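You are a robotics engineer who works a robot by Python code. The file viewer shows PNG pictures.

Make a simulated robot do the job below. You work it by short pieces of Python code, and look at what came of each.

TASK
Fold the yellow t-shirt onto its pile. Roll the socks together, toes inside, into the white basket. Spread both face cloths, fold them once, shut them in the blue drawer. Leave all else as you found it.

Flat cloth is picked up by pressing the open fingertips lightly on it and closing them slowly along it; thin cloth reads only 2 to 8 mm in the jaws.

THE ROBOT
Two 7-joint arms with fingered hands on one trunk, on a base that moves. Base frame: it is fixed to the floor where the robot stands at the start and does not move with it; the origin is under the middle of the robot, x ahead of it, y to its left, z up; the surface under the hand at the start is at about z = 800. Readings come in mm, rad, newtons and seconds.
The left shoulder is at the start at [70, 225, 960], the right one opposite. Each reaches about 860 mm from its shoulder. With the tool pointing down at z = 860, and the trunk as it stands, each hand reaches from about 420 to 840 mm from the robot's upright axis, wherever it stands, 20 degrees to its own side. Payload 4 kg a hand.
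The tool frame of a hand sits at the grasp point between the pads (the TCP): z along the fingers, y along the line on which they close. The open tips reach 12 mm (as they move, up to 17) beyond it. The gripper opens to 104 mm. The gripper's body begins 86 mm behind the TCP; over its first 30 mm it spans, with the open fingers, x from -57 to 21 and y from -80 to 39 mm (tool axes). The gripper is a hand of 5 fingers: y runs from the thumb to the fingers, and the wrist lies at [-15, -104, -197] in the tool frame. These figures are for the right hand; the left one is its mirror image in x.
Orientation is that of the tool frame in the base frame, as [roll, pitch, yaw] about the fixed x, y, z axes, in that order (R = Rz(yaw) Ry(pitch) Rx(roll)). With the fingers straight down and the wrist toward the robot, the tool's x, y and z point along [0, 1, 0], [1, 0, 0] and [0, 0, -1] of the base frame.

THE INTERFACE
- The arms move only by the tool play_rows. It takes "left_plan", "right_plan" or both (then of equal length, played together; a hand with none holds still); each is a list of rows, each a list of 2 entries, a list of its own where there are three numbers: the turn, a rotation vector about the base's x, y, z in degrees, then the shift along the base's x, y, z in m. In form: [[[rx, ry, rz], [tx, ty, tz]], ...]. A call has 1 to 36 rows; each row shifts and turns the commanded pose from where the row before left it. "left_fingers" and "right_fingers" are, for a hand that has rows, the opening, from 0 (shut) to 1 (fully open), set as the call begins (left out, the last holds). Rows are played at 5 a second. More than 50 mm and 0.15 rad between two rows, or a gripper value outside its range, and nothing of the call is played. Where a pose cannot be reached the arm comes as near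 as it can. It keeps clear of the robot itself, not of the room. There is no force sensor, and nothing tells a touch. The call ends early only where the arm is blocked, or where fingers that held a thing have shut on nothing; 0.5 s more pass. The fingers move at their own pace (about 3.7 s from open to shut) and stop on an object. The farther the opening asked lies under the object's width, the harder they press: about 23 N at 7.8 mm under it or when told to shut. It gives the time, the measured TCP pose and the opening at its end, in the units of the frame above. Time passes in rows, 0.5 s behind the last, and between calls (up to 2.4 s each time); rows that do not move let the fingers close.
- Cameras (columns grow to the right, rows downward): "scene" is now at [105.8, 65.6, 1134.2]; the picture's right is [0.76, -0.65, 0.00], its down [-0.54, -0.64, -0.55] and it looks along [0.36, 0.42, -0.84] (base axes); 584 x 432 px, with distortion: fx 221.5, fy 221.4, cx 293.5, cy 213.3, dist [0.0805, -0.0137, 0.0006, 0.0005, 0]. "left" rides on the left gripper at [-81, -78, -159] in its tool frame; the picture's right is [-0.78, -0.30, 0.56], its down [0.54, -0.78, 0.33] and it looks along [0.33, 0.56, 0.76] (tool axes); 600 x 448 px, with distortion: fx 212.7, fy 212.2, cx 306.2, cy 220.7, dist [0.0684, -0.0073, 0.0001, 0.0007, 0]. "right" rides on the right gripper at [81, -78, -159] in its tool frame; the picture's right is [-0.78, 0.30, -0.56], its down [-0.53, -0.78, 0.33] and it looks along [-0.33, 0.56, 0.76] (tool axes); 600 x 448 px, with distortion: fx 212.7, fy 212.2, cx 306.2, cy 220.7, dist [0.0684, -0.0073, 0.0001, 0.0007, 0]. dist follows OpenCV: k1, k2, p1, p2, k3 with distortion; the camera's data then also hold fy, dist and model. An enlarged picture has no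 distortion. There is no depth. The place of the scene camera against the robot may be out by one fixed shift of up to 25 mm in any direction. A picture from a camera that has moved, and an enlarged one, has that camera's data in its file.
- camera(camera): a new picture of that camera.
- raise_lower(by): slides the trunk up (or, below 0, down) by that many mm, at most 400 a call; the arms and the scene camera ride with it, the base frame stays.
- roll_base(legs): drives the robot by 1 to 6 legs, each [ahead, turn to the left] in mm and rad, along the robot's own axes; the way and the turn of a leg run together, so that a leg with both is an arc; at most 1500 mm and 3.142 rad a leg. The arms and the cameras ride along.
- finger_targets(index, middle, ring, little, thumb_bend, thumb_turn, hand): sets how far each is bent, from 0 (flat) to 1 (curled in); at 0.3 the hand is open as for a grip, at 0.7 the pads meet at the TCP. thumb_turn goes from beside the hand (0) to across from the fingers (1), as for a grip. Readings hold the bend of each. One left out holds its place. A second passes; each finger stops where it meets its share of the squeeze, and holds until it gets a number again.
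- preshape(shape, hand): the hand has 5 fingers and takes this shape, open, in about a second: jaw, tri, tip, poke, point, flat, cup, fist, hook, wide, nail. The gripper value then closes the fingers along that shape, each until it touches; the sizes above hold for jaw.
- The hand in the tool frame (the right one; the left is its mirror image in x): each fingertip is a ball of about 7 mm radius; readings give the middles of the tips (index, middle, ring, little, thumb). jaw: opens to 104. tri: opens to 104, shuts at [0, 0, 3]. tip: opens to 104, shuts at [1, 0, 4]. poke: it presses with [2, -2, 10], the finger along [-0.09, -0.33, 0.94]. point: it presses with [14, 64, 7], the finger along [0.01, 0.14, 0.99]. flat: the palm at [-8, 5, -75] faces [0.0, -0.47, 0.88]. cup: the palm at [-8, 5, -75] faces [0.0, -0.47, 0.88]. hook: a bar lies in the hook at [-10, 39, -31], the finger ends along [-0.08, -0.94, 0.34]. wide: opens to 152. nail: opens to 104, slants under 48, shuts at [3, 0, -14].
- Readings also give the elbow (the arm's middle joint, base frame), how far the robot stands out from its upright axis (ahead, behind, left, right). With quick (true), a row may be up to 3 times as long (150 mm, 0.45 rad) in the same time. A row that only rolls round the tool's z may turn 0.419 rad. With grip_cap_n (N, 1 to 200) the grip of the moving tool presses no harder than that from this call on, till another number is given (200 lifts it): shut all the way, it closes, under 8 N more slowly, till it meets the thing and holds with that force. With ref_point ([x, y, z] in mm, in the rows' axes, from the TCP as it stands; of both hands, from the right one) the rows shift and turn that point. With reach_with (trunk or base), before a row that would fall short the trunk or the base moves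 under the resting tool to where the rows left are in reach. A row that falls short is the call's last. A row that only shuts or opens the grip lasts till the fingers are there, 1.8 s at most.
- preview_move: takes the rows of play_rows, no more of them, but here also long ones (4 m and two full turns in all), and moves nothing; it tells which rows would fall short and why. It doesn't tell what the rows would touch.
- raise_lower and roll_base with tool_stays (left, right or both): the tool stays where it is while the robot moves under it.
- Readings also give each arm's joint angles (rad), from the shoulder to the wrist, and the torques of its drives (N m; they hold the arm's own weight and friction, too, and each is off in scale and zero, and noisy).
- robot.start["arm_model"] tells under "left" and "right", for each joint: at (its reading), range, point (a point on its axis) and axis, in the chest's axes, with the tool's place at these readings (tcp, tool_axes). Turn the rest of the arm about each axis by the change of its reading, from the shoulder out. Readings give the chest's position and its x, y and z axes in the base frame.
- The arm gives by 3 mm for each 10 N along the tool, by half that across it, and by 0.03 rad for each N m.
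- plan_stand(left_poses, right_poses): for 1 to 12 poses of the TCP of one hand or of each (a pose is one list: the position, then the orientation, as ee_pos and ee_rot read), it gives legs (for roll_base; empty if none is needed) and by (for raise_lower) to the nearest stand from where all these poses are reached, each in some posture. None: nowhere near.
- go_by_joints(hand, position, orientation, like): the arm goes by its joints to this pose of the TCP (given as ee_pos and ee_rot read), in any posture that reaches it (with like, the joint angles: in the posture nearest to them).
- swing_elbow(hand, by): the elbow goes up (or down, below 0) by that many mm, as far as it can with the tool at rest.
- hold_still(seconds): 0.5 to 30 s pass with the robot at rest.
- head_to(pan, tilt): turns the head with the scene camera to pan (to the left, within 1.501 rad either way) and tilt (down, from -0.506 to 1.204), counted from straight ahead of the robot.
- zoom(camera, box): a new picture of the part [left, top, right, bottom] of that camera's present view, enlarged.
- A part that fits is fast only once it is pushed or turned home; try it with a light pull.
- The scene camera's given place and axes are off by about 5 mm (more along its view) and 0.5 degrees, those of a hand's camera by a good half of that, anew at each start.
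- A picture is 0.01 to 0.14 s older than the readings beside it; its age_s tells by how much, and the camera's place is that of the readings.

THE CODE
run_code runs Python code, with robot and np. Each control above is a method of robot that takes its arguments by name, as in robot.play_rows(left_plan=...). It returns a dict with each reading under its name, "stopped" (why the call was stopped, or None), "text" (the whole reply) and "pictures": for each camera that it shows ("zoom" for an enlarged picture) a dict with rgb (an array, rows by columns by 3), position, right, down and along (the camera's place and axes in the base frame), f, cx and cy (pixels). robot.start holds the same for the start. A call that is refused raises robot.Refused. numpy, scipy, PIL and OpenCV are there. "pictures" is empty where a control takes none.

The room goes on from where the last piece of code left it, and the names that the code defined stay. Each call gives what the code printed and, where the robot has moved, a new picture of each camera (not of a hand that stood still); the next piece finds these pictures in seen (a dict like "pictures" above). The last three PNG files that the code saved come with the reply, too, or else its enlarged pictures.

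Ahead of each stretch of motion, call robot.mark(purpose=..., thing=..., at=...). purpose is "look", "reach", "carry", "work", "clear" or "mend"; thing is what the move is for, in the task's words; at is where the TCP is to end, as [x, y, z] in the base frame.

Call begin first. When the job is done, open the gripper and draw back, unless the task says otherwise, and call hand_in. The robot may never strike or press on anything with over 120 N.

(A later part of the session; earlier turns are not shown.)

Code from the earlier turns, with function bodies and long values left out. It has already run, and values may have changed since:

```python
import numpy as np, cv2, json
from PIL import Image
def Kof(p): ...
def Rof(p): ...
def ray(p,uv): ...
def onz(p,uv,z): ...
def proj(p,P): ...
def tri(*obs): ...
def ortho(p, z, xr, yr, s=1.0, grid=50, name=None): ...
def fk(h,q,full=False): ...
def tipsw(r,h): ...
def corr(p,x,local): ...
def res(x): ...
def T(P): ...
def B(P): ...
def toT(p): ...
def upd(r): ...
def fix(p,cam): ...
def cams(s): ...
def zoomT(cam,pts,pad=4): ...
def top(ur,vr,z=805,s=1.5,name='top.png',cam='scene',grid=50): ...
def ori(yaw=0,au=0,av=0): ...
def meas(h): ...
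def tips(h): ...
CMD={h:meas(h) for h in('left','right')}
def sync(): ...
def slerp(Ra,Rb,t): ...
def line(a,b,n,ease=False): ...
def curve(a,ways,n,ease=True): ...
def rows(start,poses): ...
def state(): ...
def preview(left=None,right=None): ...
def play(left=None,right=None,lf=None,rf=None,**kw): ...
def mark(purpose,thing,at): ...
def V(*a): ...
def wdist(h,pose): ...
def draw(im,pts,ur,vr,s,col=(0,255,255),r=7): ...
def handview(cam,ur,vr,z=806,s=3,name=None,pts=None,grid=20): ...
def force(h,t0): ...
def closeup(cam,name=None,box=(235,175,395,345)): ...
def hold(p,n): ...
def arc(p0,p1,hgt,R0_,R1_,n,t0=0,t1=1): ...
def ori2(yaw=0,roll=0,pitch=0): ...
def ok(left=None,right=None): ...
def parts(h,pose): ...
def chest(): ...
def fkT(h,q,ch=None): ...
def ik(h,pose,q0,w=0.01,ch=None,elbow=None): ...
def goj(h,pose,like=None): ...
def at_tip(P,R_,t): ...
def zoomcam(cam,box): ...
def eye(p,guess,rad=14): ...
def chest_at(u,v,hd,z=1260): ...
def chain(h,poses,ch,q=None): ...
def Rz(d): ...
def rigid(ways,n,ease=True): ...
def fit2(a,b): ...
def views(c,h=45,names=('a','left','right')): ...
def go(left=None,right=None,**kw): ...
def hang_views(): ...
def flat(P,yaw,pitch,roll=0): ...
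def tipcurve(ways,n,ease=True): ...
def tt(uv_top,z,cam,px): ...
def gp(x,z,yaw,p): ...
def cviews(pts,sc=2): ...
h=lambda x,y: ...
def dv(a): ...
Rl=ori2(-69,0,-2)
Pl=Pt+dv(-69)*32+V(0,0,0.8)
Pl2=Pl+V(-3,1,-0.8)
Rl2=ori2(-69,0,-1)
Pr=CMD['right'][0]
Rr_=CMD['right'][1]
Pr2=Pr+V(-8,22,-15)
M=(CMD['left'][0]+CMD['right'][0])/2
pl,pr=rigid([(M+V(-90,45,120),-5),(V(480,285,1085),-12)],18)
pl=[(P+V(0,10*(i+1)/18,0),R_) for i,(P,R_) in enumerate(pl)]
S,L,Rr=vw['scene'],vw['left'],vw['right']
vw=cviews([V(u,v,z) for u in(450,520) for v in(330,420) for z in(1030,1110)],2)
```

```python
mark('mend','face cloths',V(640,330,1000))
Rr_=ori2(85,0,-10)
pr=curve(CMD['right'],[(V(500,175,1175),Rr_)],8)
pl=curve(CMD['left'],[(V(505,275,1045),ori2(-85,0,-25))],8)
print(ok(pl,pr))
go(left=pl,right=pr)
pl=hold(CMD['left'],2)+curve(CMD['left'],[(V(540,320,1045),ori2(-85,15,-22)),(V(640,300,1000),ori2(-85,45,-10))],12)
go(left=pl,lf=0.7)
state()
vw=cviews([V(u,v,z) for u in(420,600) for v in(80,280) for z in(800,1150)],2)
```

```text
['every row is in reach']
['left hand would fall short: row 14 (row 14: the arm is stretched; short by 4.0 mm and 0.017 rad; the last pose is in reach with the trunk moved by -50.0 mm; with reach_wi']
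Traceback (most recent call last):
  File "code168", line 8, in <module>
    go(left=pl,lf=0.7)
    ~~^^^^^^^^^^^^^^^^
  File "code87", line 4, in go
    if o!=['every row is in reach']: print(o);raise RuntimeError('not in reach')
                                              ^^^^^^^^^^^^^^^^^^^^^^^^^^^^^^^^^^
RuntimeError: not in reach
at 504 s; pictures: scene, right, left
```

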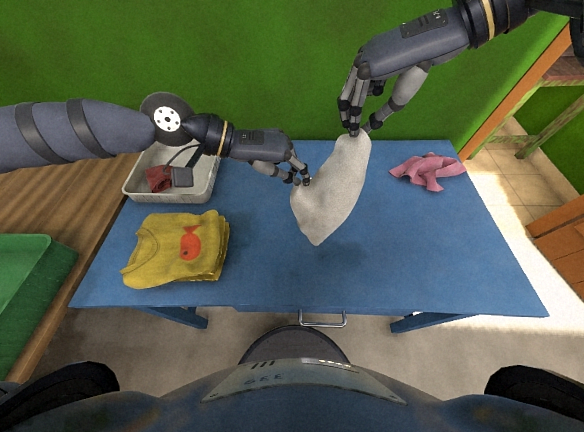

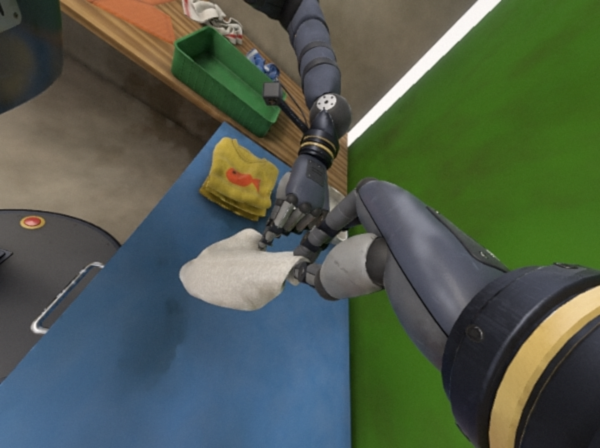

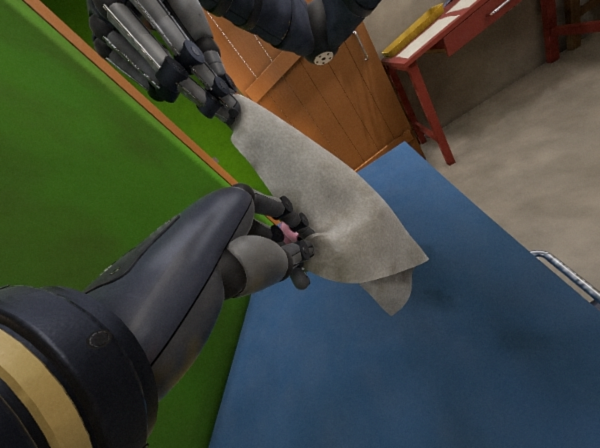

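```python
pl=hold(CMD['left'],2)+curve(CMD['left'],[(V(535,315,1045),ori2(-85,12,-22)),(V(610,285,990),ori2(-80,42,-12))],12)
go(left=pl,lf=0.7)
state()
vw=cviews([V(u,v,z) for u in(420,600) for v in(80,280) for z in(800,1150)],2)
```

```text
left at [611.9 285.7 989.1] err [ 1.9  0.7 -0.9] rot err [ 0.2  0.3 -0.1] gap 74.2 bend [0.42, 0.42, 0.95, 0.96, 0.41, 0.99] elbow [ 457.  578. 1153.]
right at [ 499.6  174.5 1174.3] err [-0.4 -0.5 -0.7] rot err [-0.1  0.   0.4] gap 0.0 bend [0.7, 0.7, 1.0, 1.0, 0.69, 1.0] elbow [ 392. -192. 1172.]
at 511 s; pictures: scene, left, a.png, left.png, right.png
```

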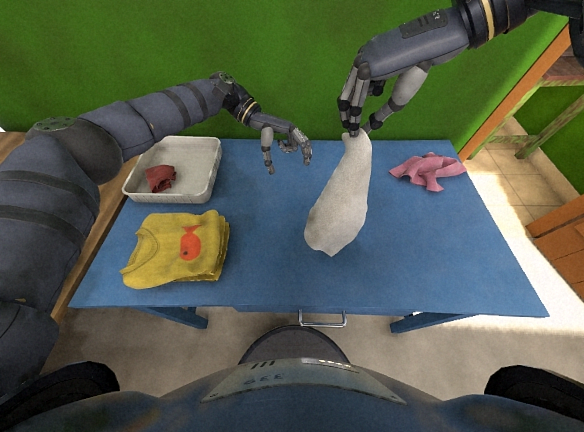

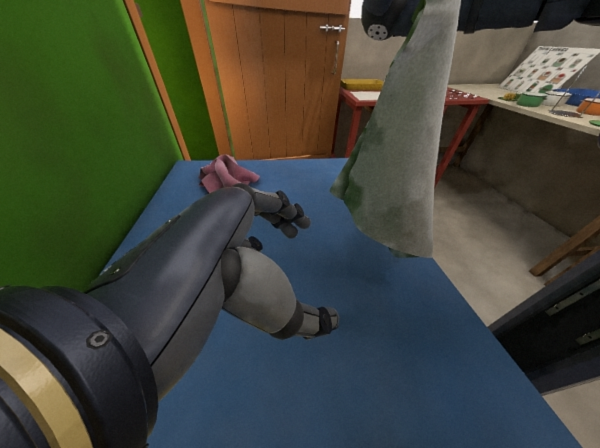

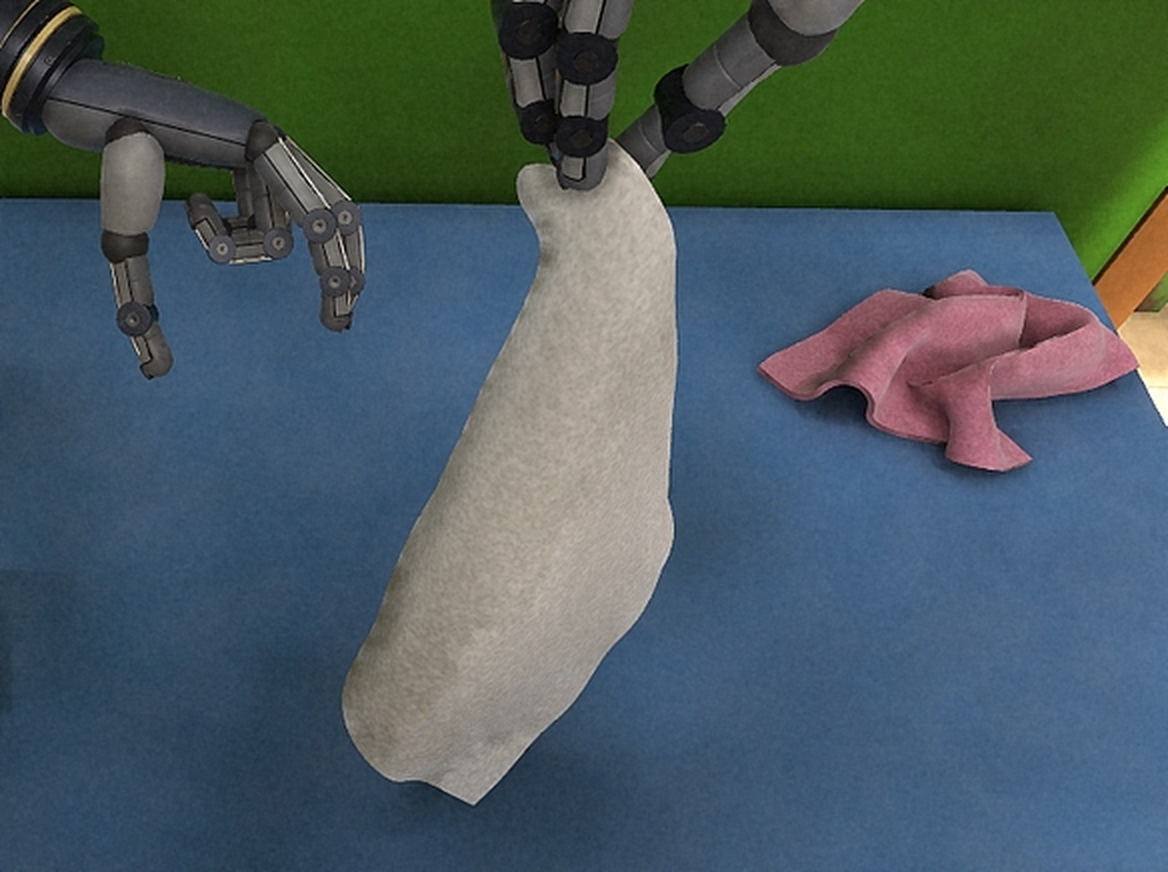

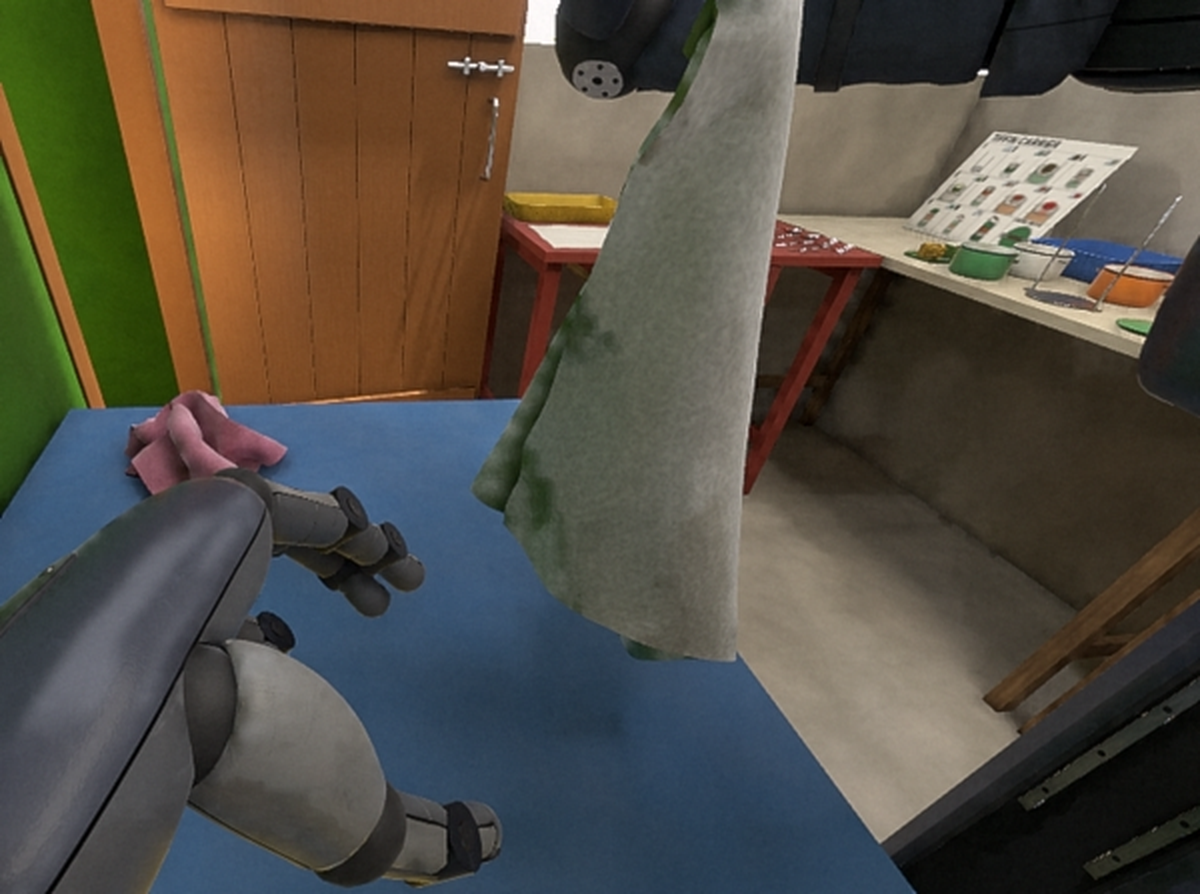

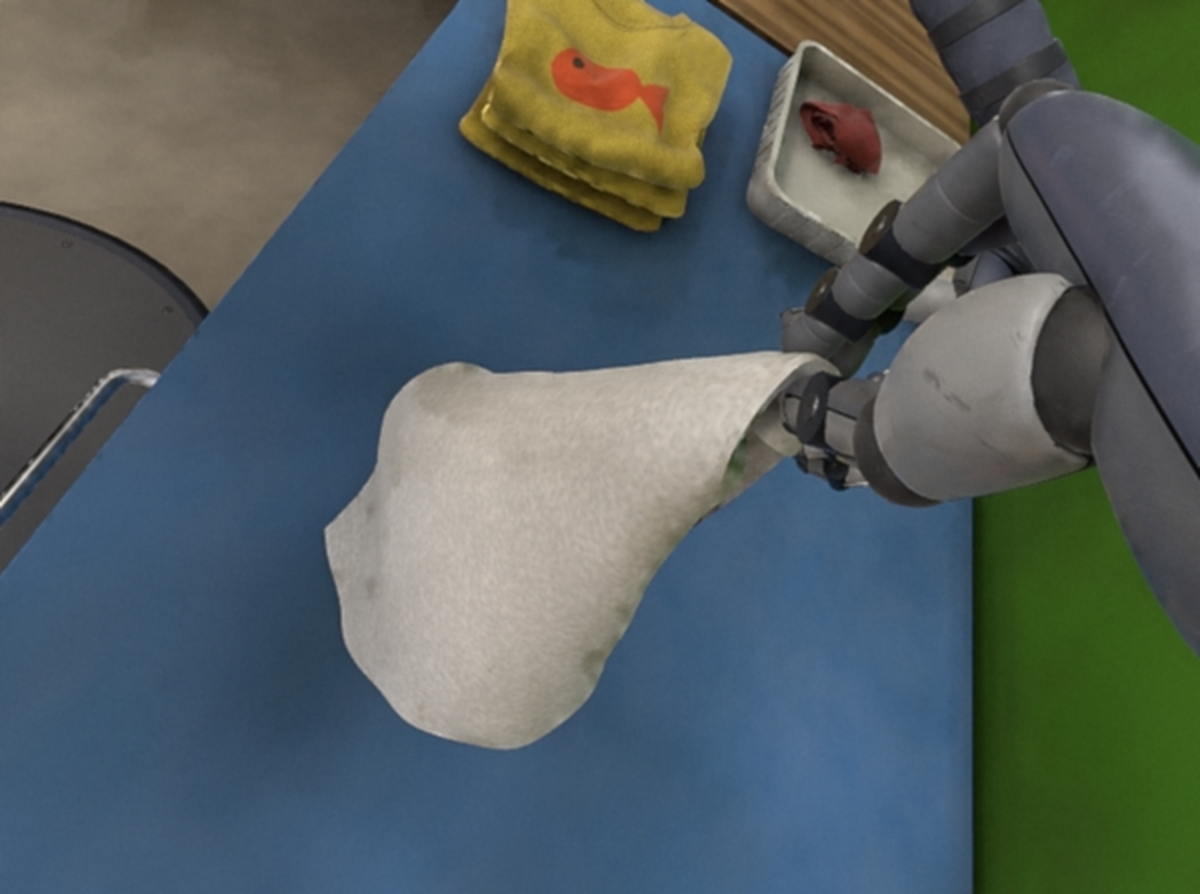

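```python
S,L,Rr=vw['scene'],vw['left'],vw['right']
o=np.array(L['position']);print(o.round())
Bp=meas('right')[0]
for name,px in(('C',(505,515)),('Dfold',(475,490)),('hem',(560,600)),('hem2',(735,660)),('seam',(575,305))):
    r=ray(L,h(*px))[0]
    print(name,[( (o+r*t).round().tolist(),round(np.linalg.norm(o+r*t-Bp))) for t in(200,230,260,290,320,350)])
print('D',tri((S,h(672,520)),(L,h(475,490))),tri((S,h(672,520)),(Rr,h(595,680))))
print('C hem',tri((S,h(345,700)),(L,h(620,635))),tri((S,h(400,560)),(L,h(505,515))))
print('A',tri((S,h(473,803)),(Rr,h(326,530))))
vw=cviews([V(u,v,z) for u in(480,580) for v in(130,230) for z in(900,1050)],2)
```

```text
[ 636.  401. 1141.]
C [([577.0, 248.0, 1027.0], 182), ([568.0, 225.0, 1010.0], 185), ([559.0, 202.0, 993.0], 193), ([550.0, 179.0, 976.0], 205), ([541.0, 156.0, 959.0], 220), ([533.0, 133.0, 941.0], 239)]
Dfold [([587.0, 241.0, 1033.0], 179), ([579.0, 217.0, 1016.0], 182), ([572.0, 193.0, 1000.0], 189), ([564.0, 169.0, 984.0], 201), ([557.0, 145.0, 968.0], 216), ([549.0, 121.0, 951.0], 235)]
hem [([561.0, 272.0, 1008.0], 202), ([550.0, 253.0, 989.0], 208), ([539.0, 233.0, 969.0], 217), ([528.0, 214.0, 949.0], 231), ([516.0, 194.0, 929.0], 247), ([505.0, 175.0, 909.0], 265)]
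hem2 [([519.0, 305.0, 1012.0], 209), ([501.0, 290.0, 992.0], 216), ([483.0, 276.0, 973.0], 226), ([466.0, 261.0, 953.0], 240), ([448.0, 247.0, 934.0], 256), ([430.0, 232.0, 914.0], 275)]
seam [([558.0, 225.0, 1088.0], 116), ([547.0, 199.0, 1080.0], 108), ([535.0, 172.0, 1072.0], 108), ([523.0, 146.0, 1064.0], 116), ([512.0, 119.0, 1056.0], 131), ([500.0, 93.0, 1048.0], 150)]
D (array([539.7,  76.4, 927.6]), [6.1, 6.1]) (array([514.1, 107.6, 999.5]), [19.8, 19.8])
C hem (array([469.7, 217.6, 900.9]), [18.5, 18.5]) (array([529. , 190. , 955.5]), [29.7, 29.7])
A (array([426.5, 169. , 854.9]), [1.8, 1.8])
at 515 s; pictures: a.png, left.png, right.png
```

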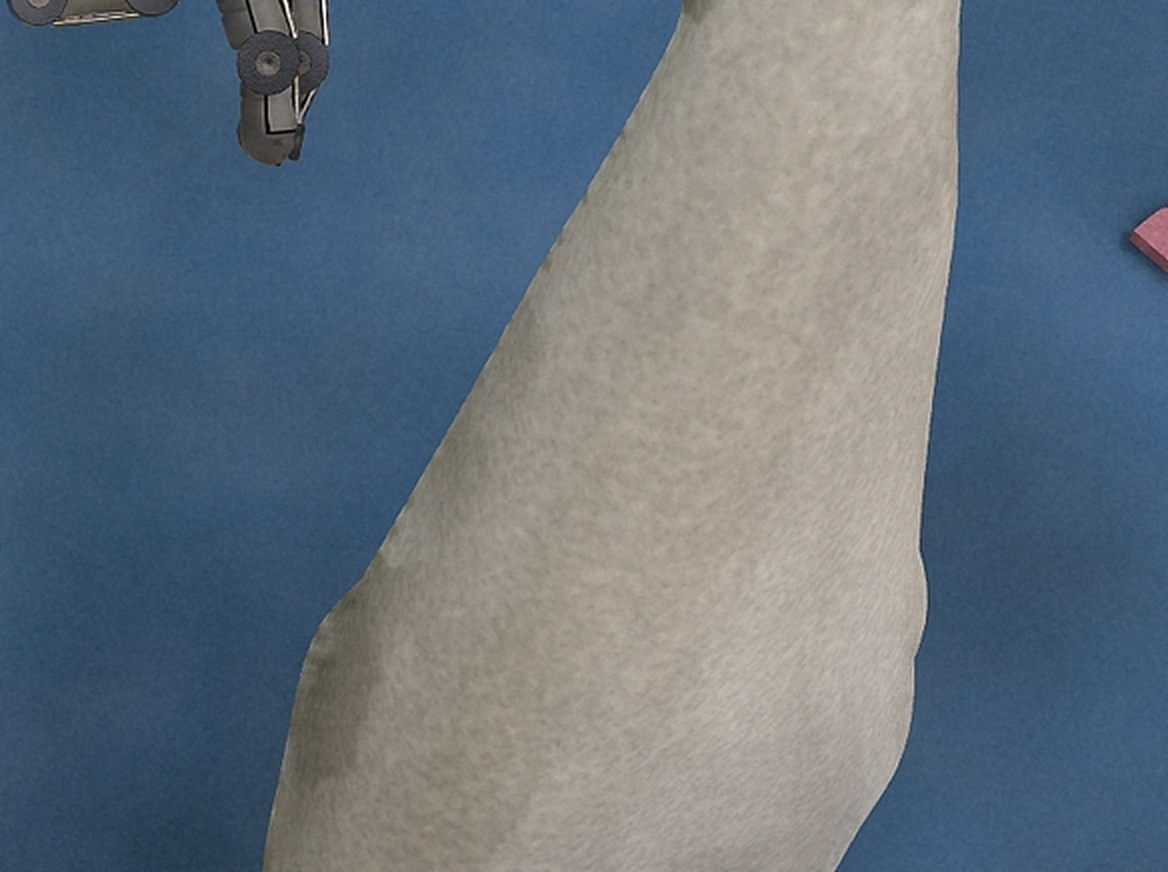

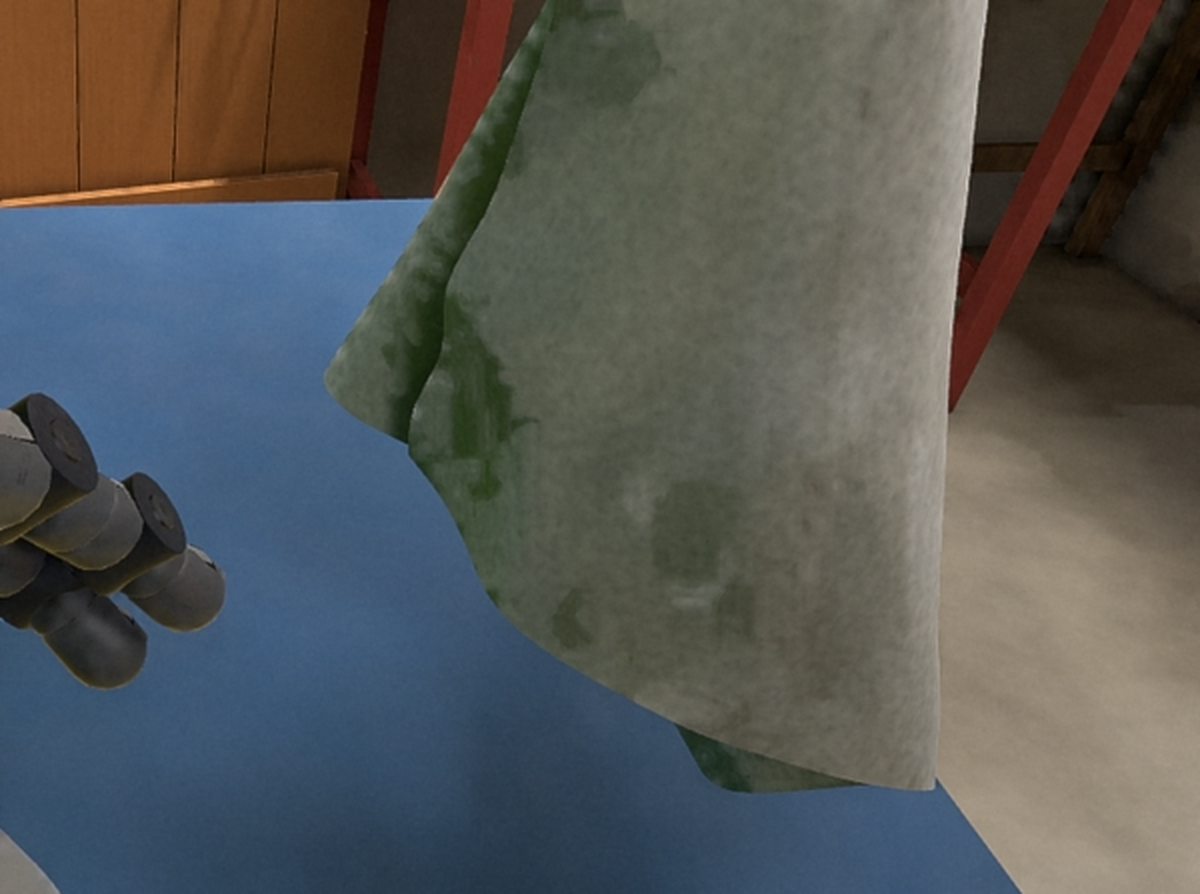

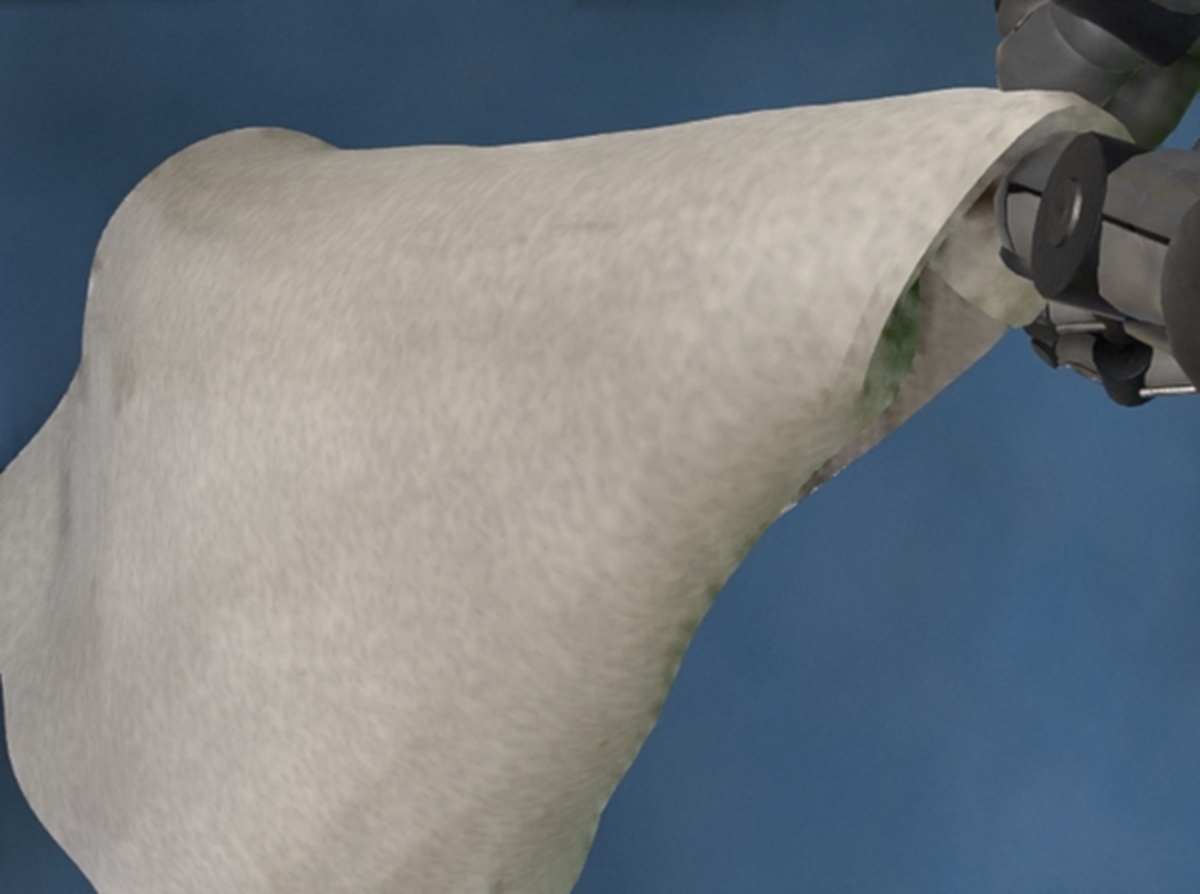

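```python
Q=(V(470,185,1178),ori2(158,0,-10))
mark('mend','face cloths',Q[0])
pr=line(CMD['right'],Q,12,True)
print(ok(right=pr))
go(right=pr)
state()
vw=cviews([V(u,v,z) for u in(400,580) for v in(100,290) for z in(830,1100)],2)
```

```text
['every row is in reach']
left at [611.5 285.8 988.3] err [ 1.5  0.8 -1.7] rot err [ 0.2  0.1 -0.1] gap 74.2 bend [0.42, 0.42, 0.95, 0.96, 0.41, 0.99] elbow [ 457.  578. 1153.]
right at [ 469.3  184.5 1177.9] err [-0.7 -0.5 -0.1] rot err [-0.1  0.  -0.1] gap 0.0 bend [0.7, 0.7, 1.0, 1.0, 0.69, 1.0] elbow [ 461.  -82. 1199.]
at 519 s; pictures: scene, right, a.png, left.png, right.png
```

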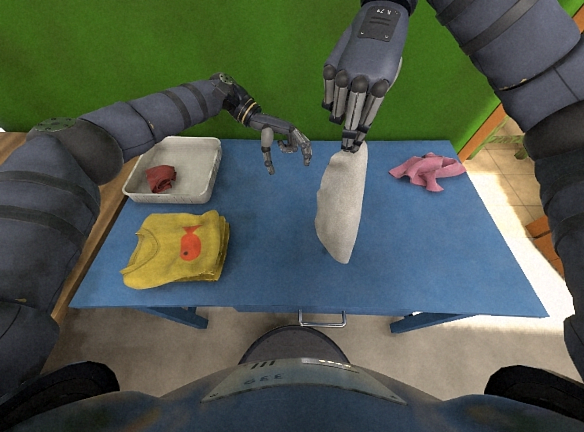

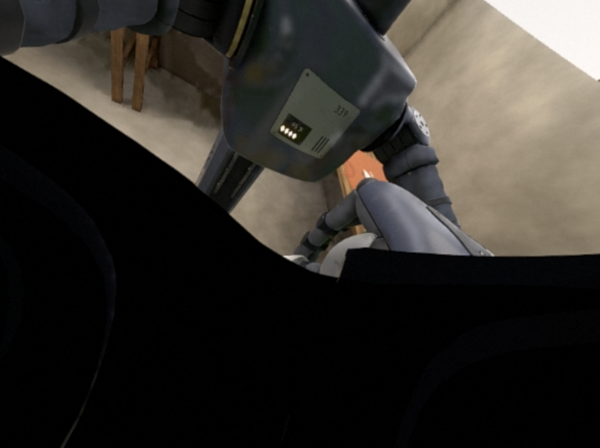

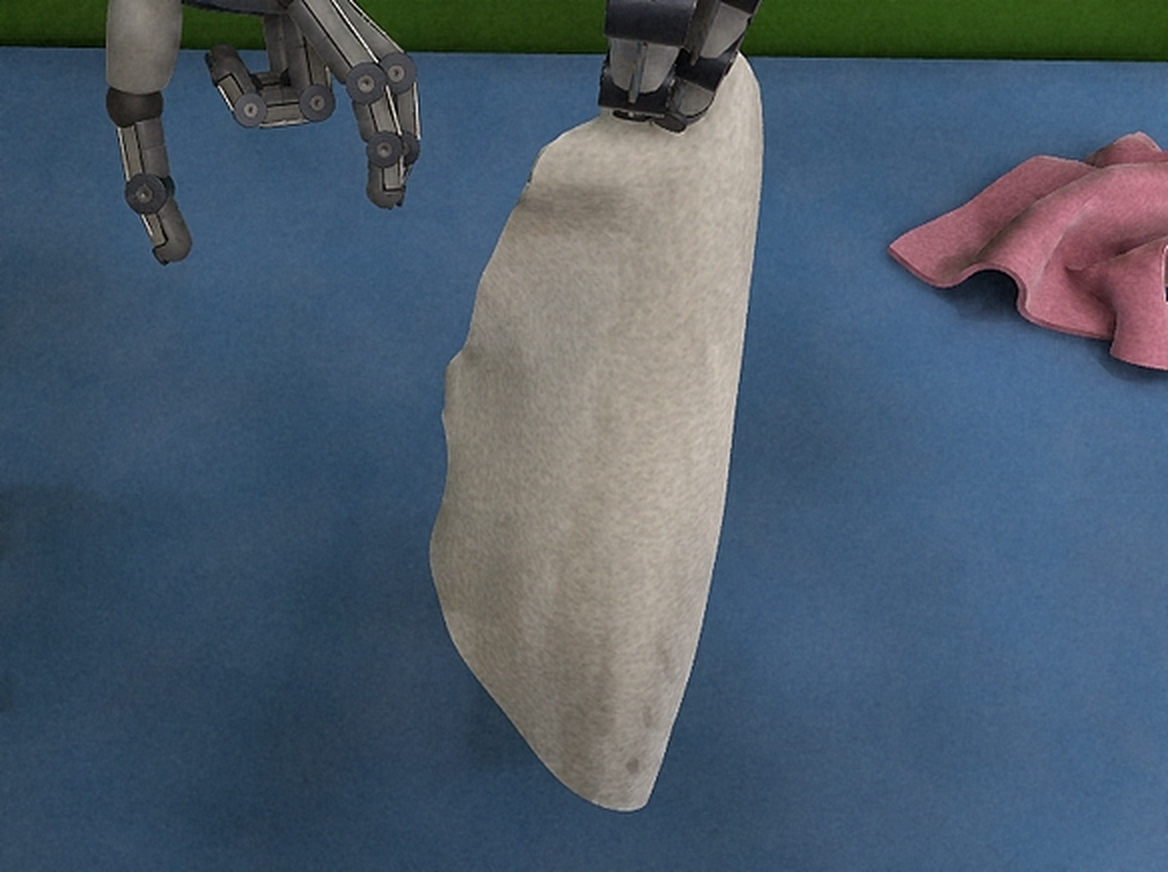

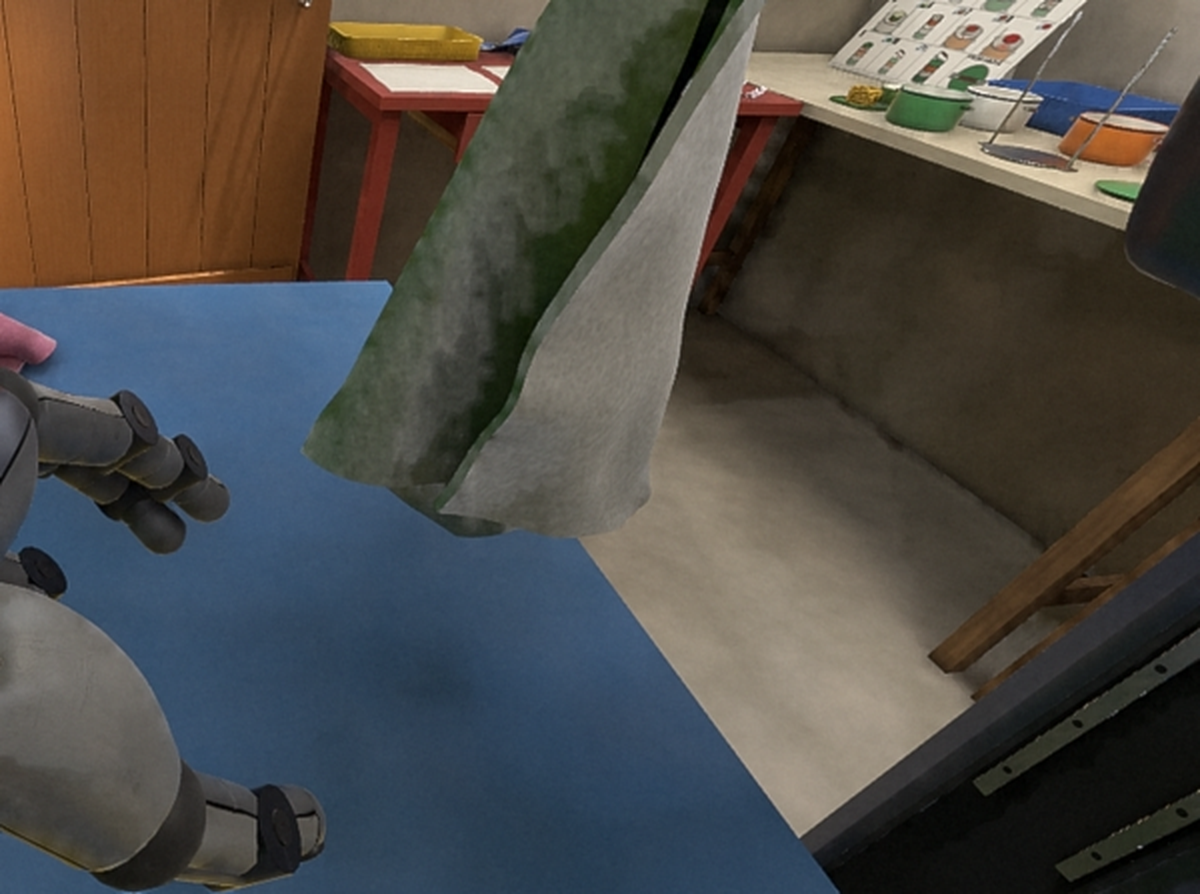

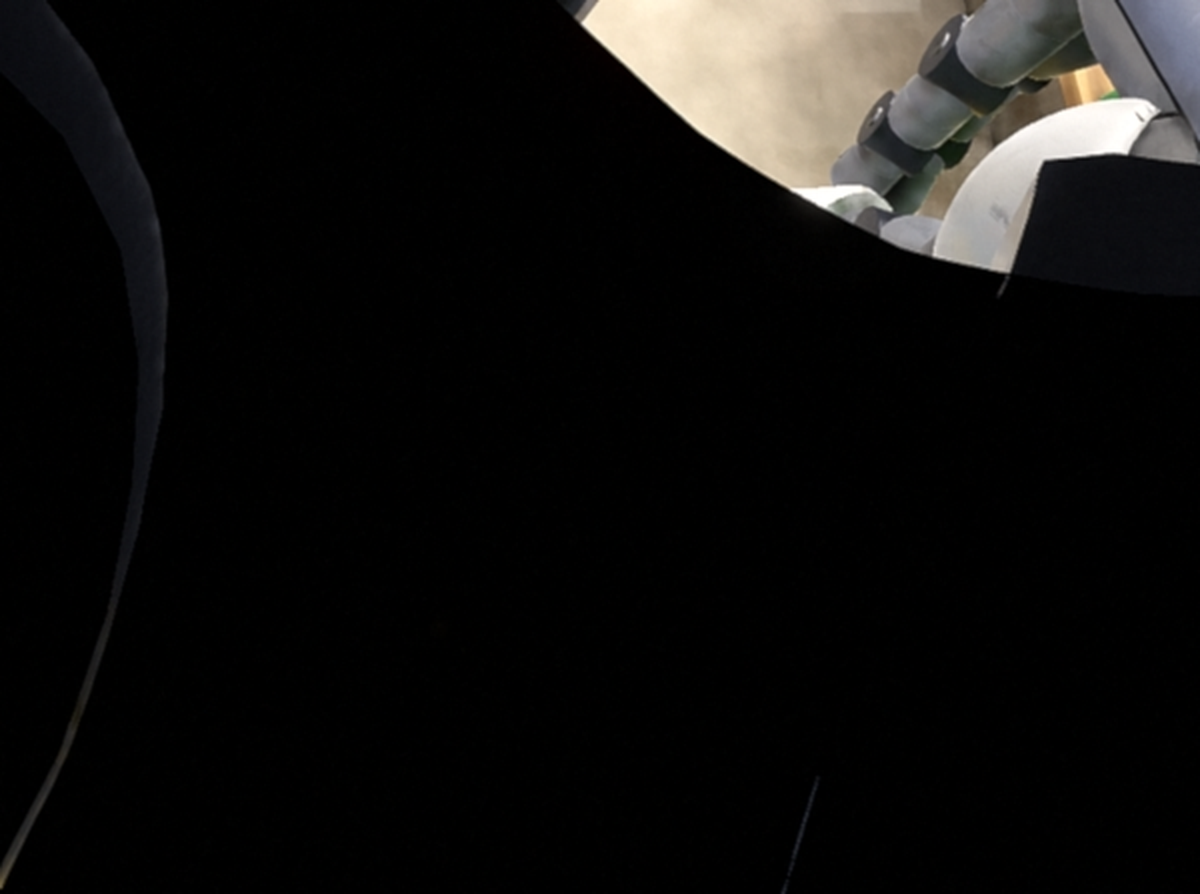

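```python
import inspect
state()
vw=cviews([(470,185,1178),(470,185,850),(560,260,960),(400,120,960)],2)
```

```text
left at [611.5 285.8 988.3] err [ 1.5  0.8 -1.7] rot err [ 0.2  0.1 -0.1] gap 74.2 bend [0.42, 0.42, 0.95, 0.96, 0.41, 0.99] elbow [ 457.  578. 1153.]
right at [ 469.3  184.5 1177.9] err [-0.7 -0.5 -0.1] rot err [-0.1  0.  -0.1] gap 0.0 bend [0.7, 0.7, 1.0, 1.0, 0.69, 1.0] elbow [ 461.  -82. 1199.]
at 519 s; pictures: a.png, left.png, right.png
```

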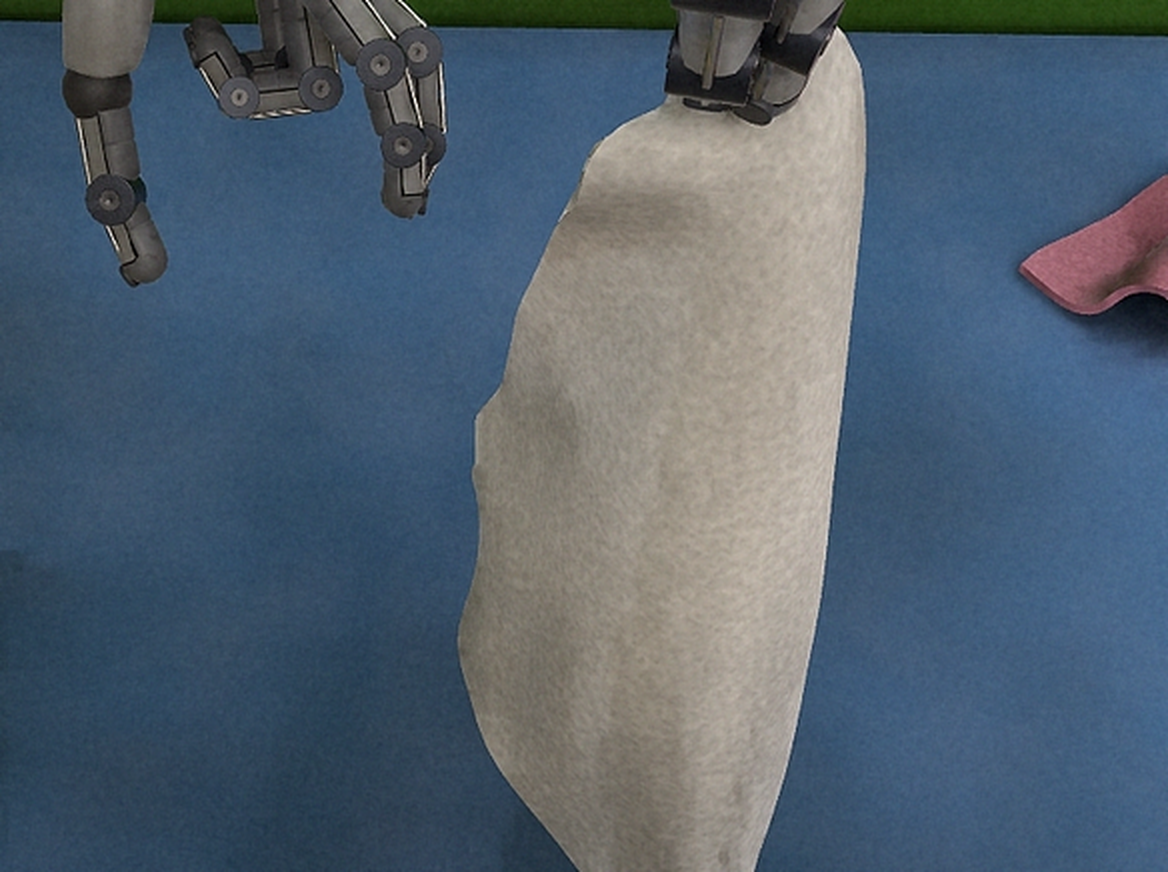

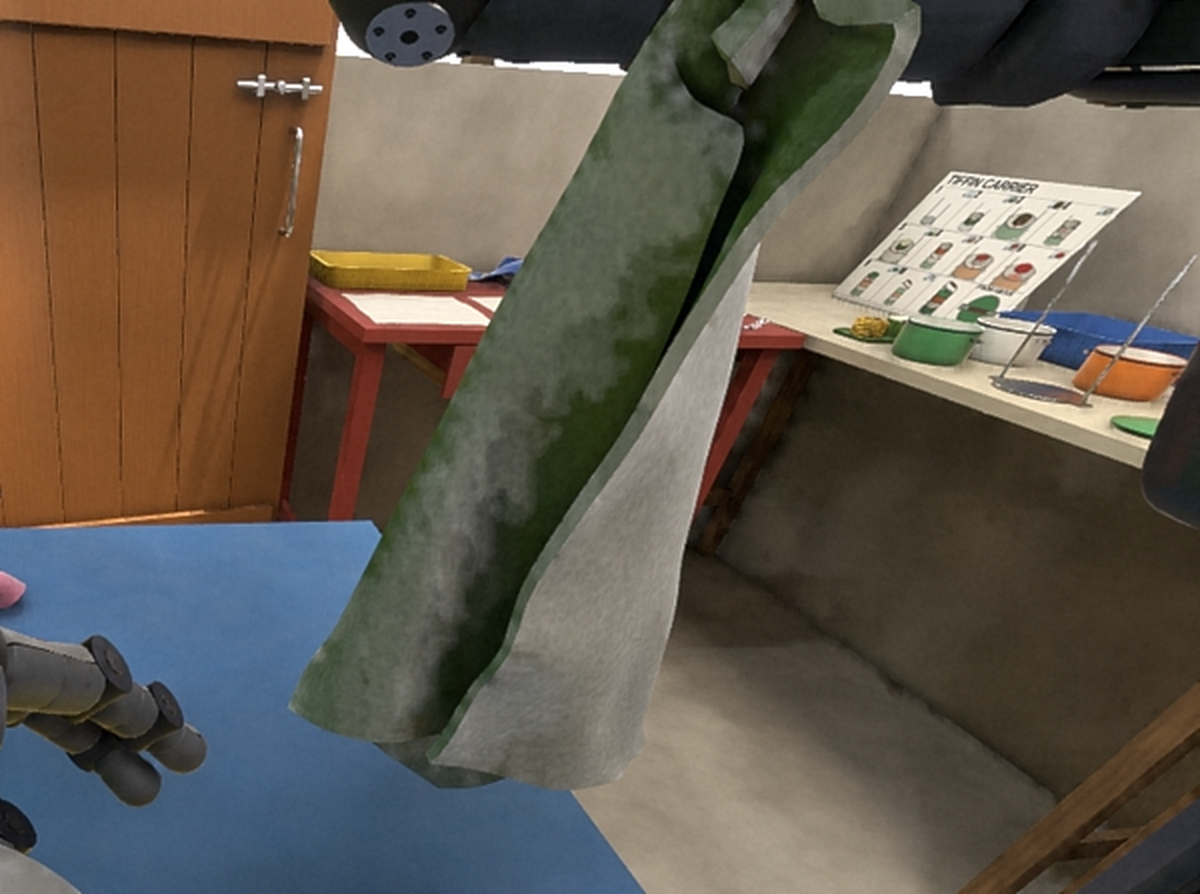

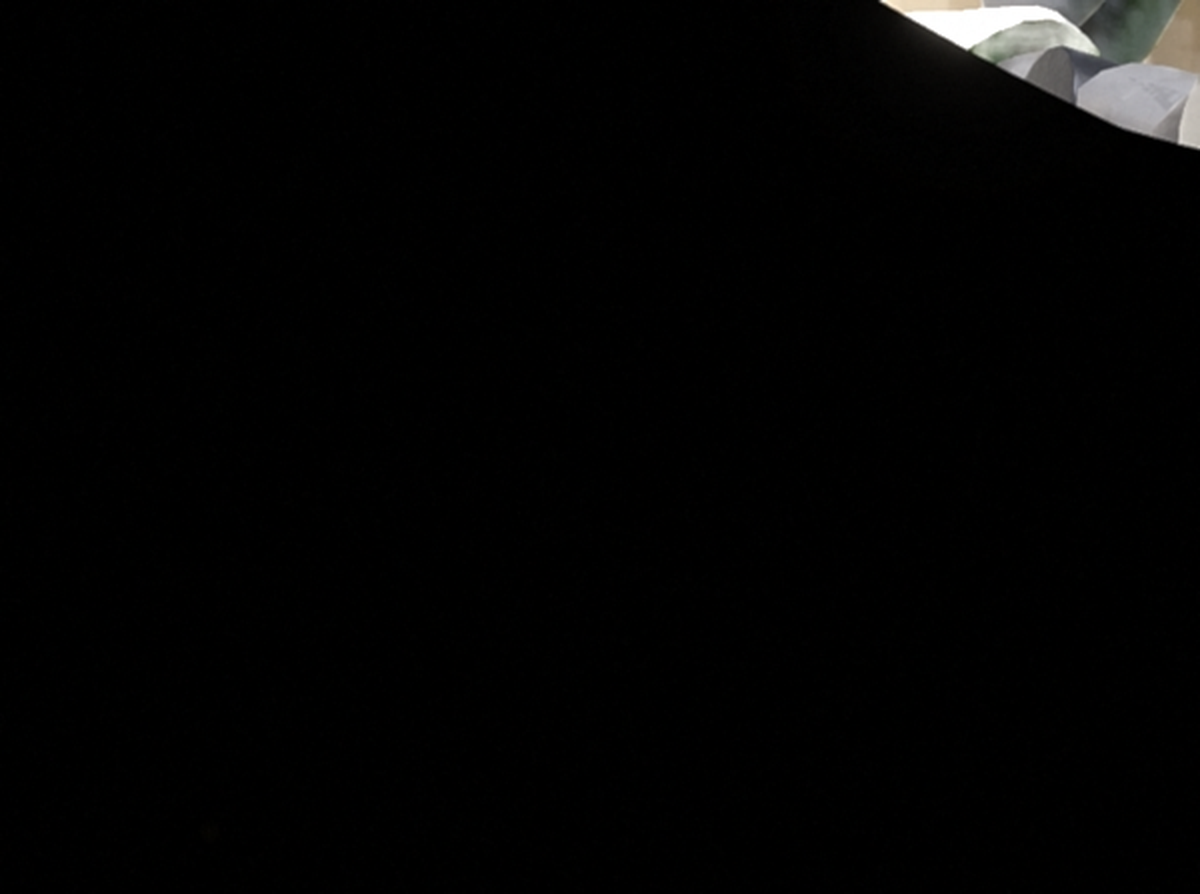

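```python
hh=lambda x,y:(x/2,y/2)
vw=cviews([(470,185,1178),(470,185,820),(560,260,960),(400,120,960),(400,120,820)],2)
pL,pS=vw['left'],vw['scene']
print(pL['position'],pS['position'])
im=np.array(Image.open('a.png').convert('RGB'))
vw0=None
print(pL['rgb'].shape,pS['rgb'].shape)
```

```text
[ 636.40299888  401.43784075 1141.25478743] [ 206.2800396   262.63825756 1394.67934791]
(447, 600, 3) (436, 584, 3)
at 519 s; pictures: a.png, left.png, right.png
```

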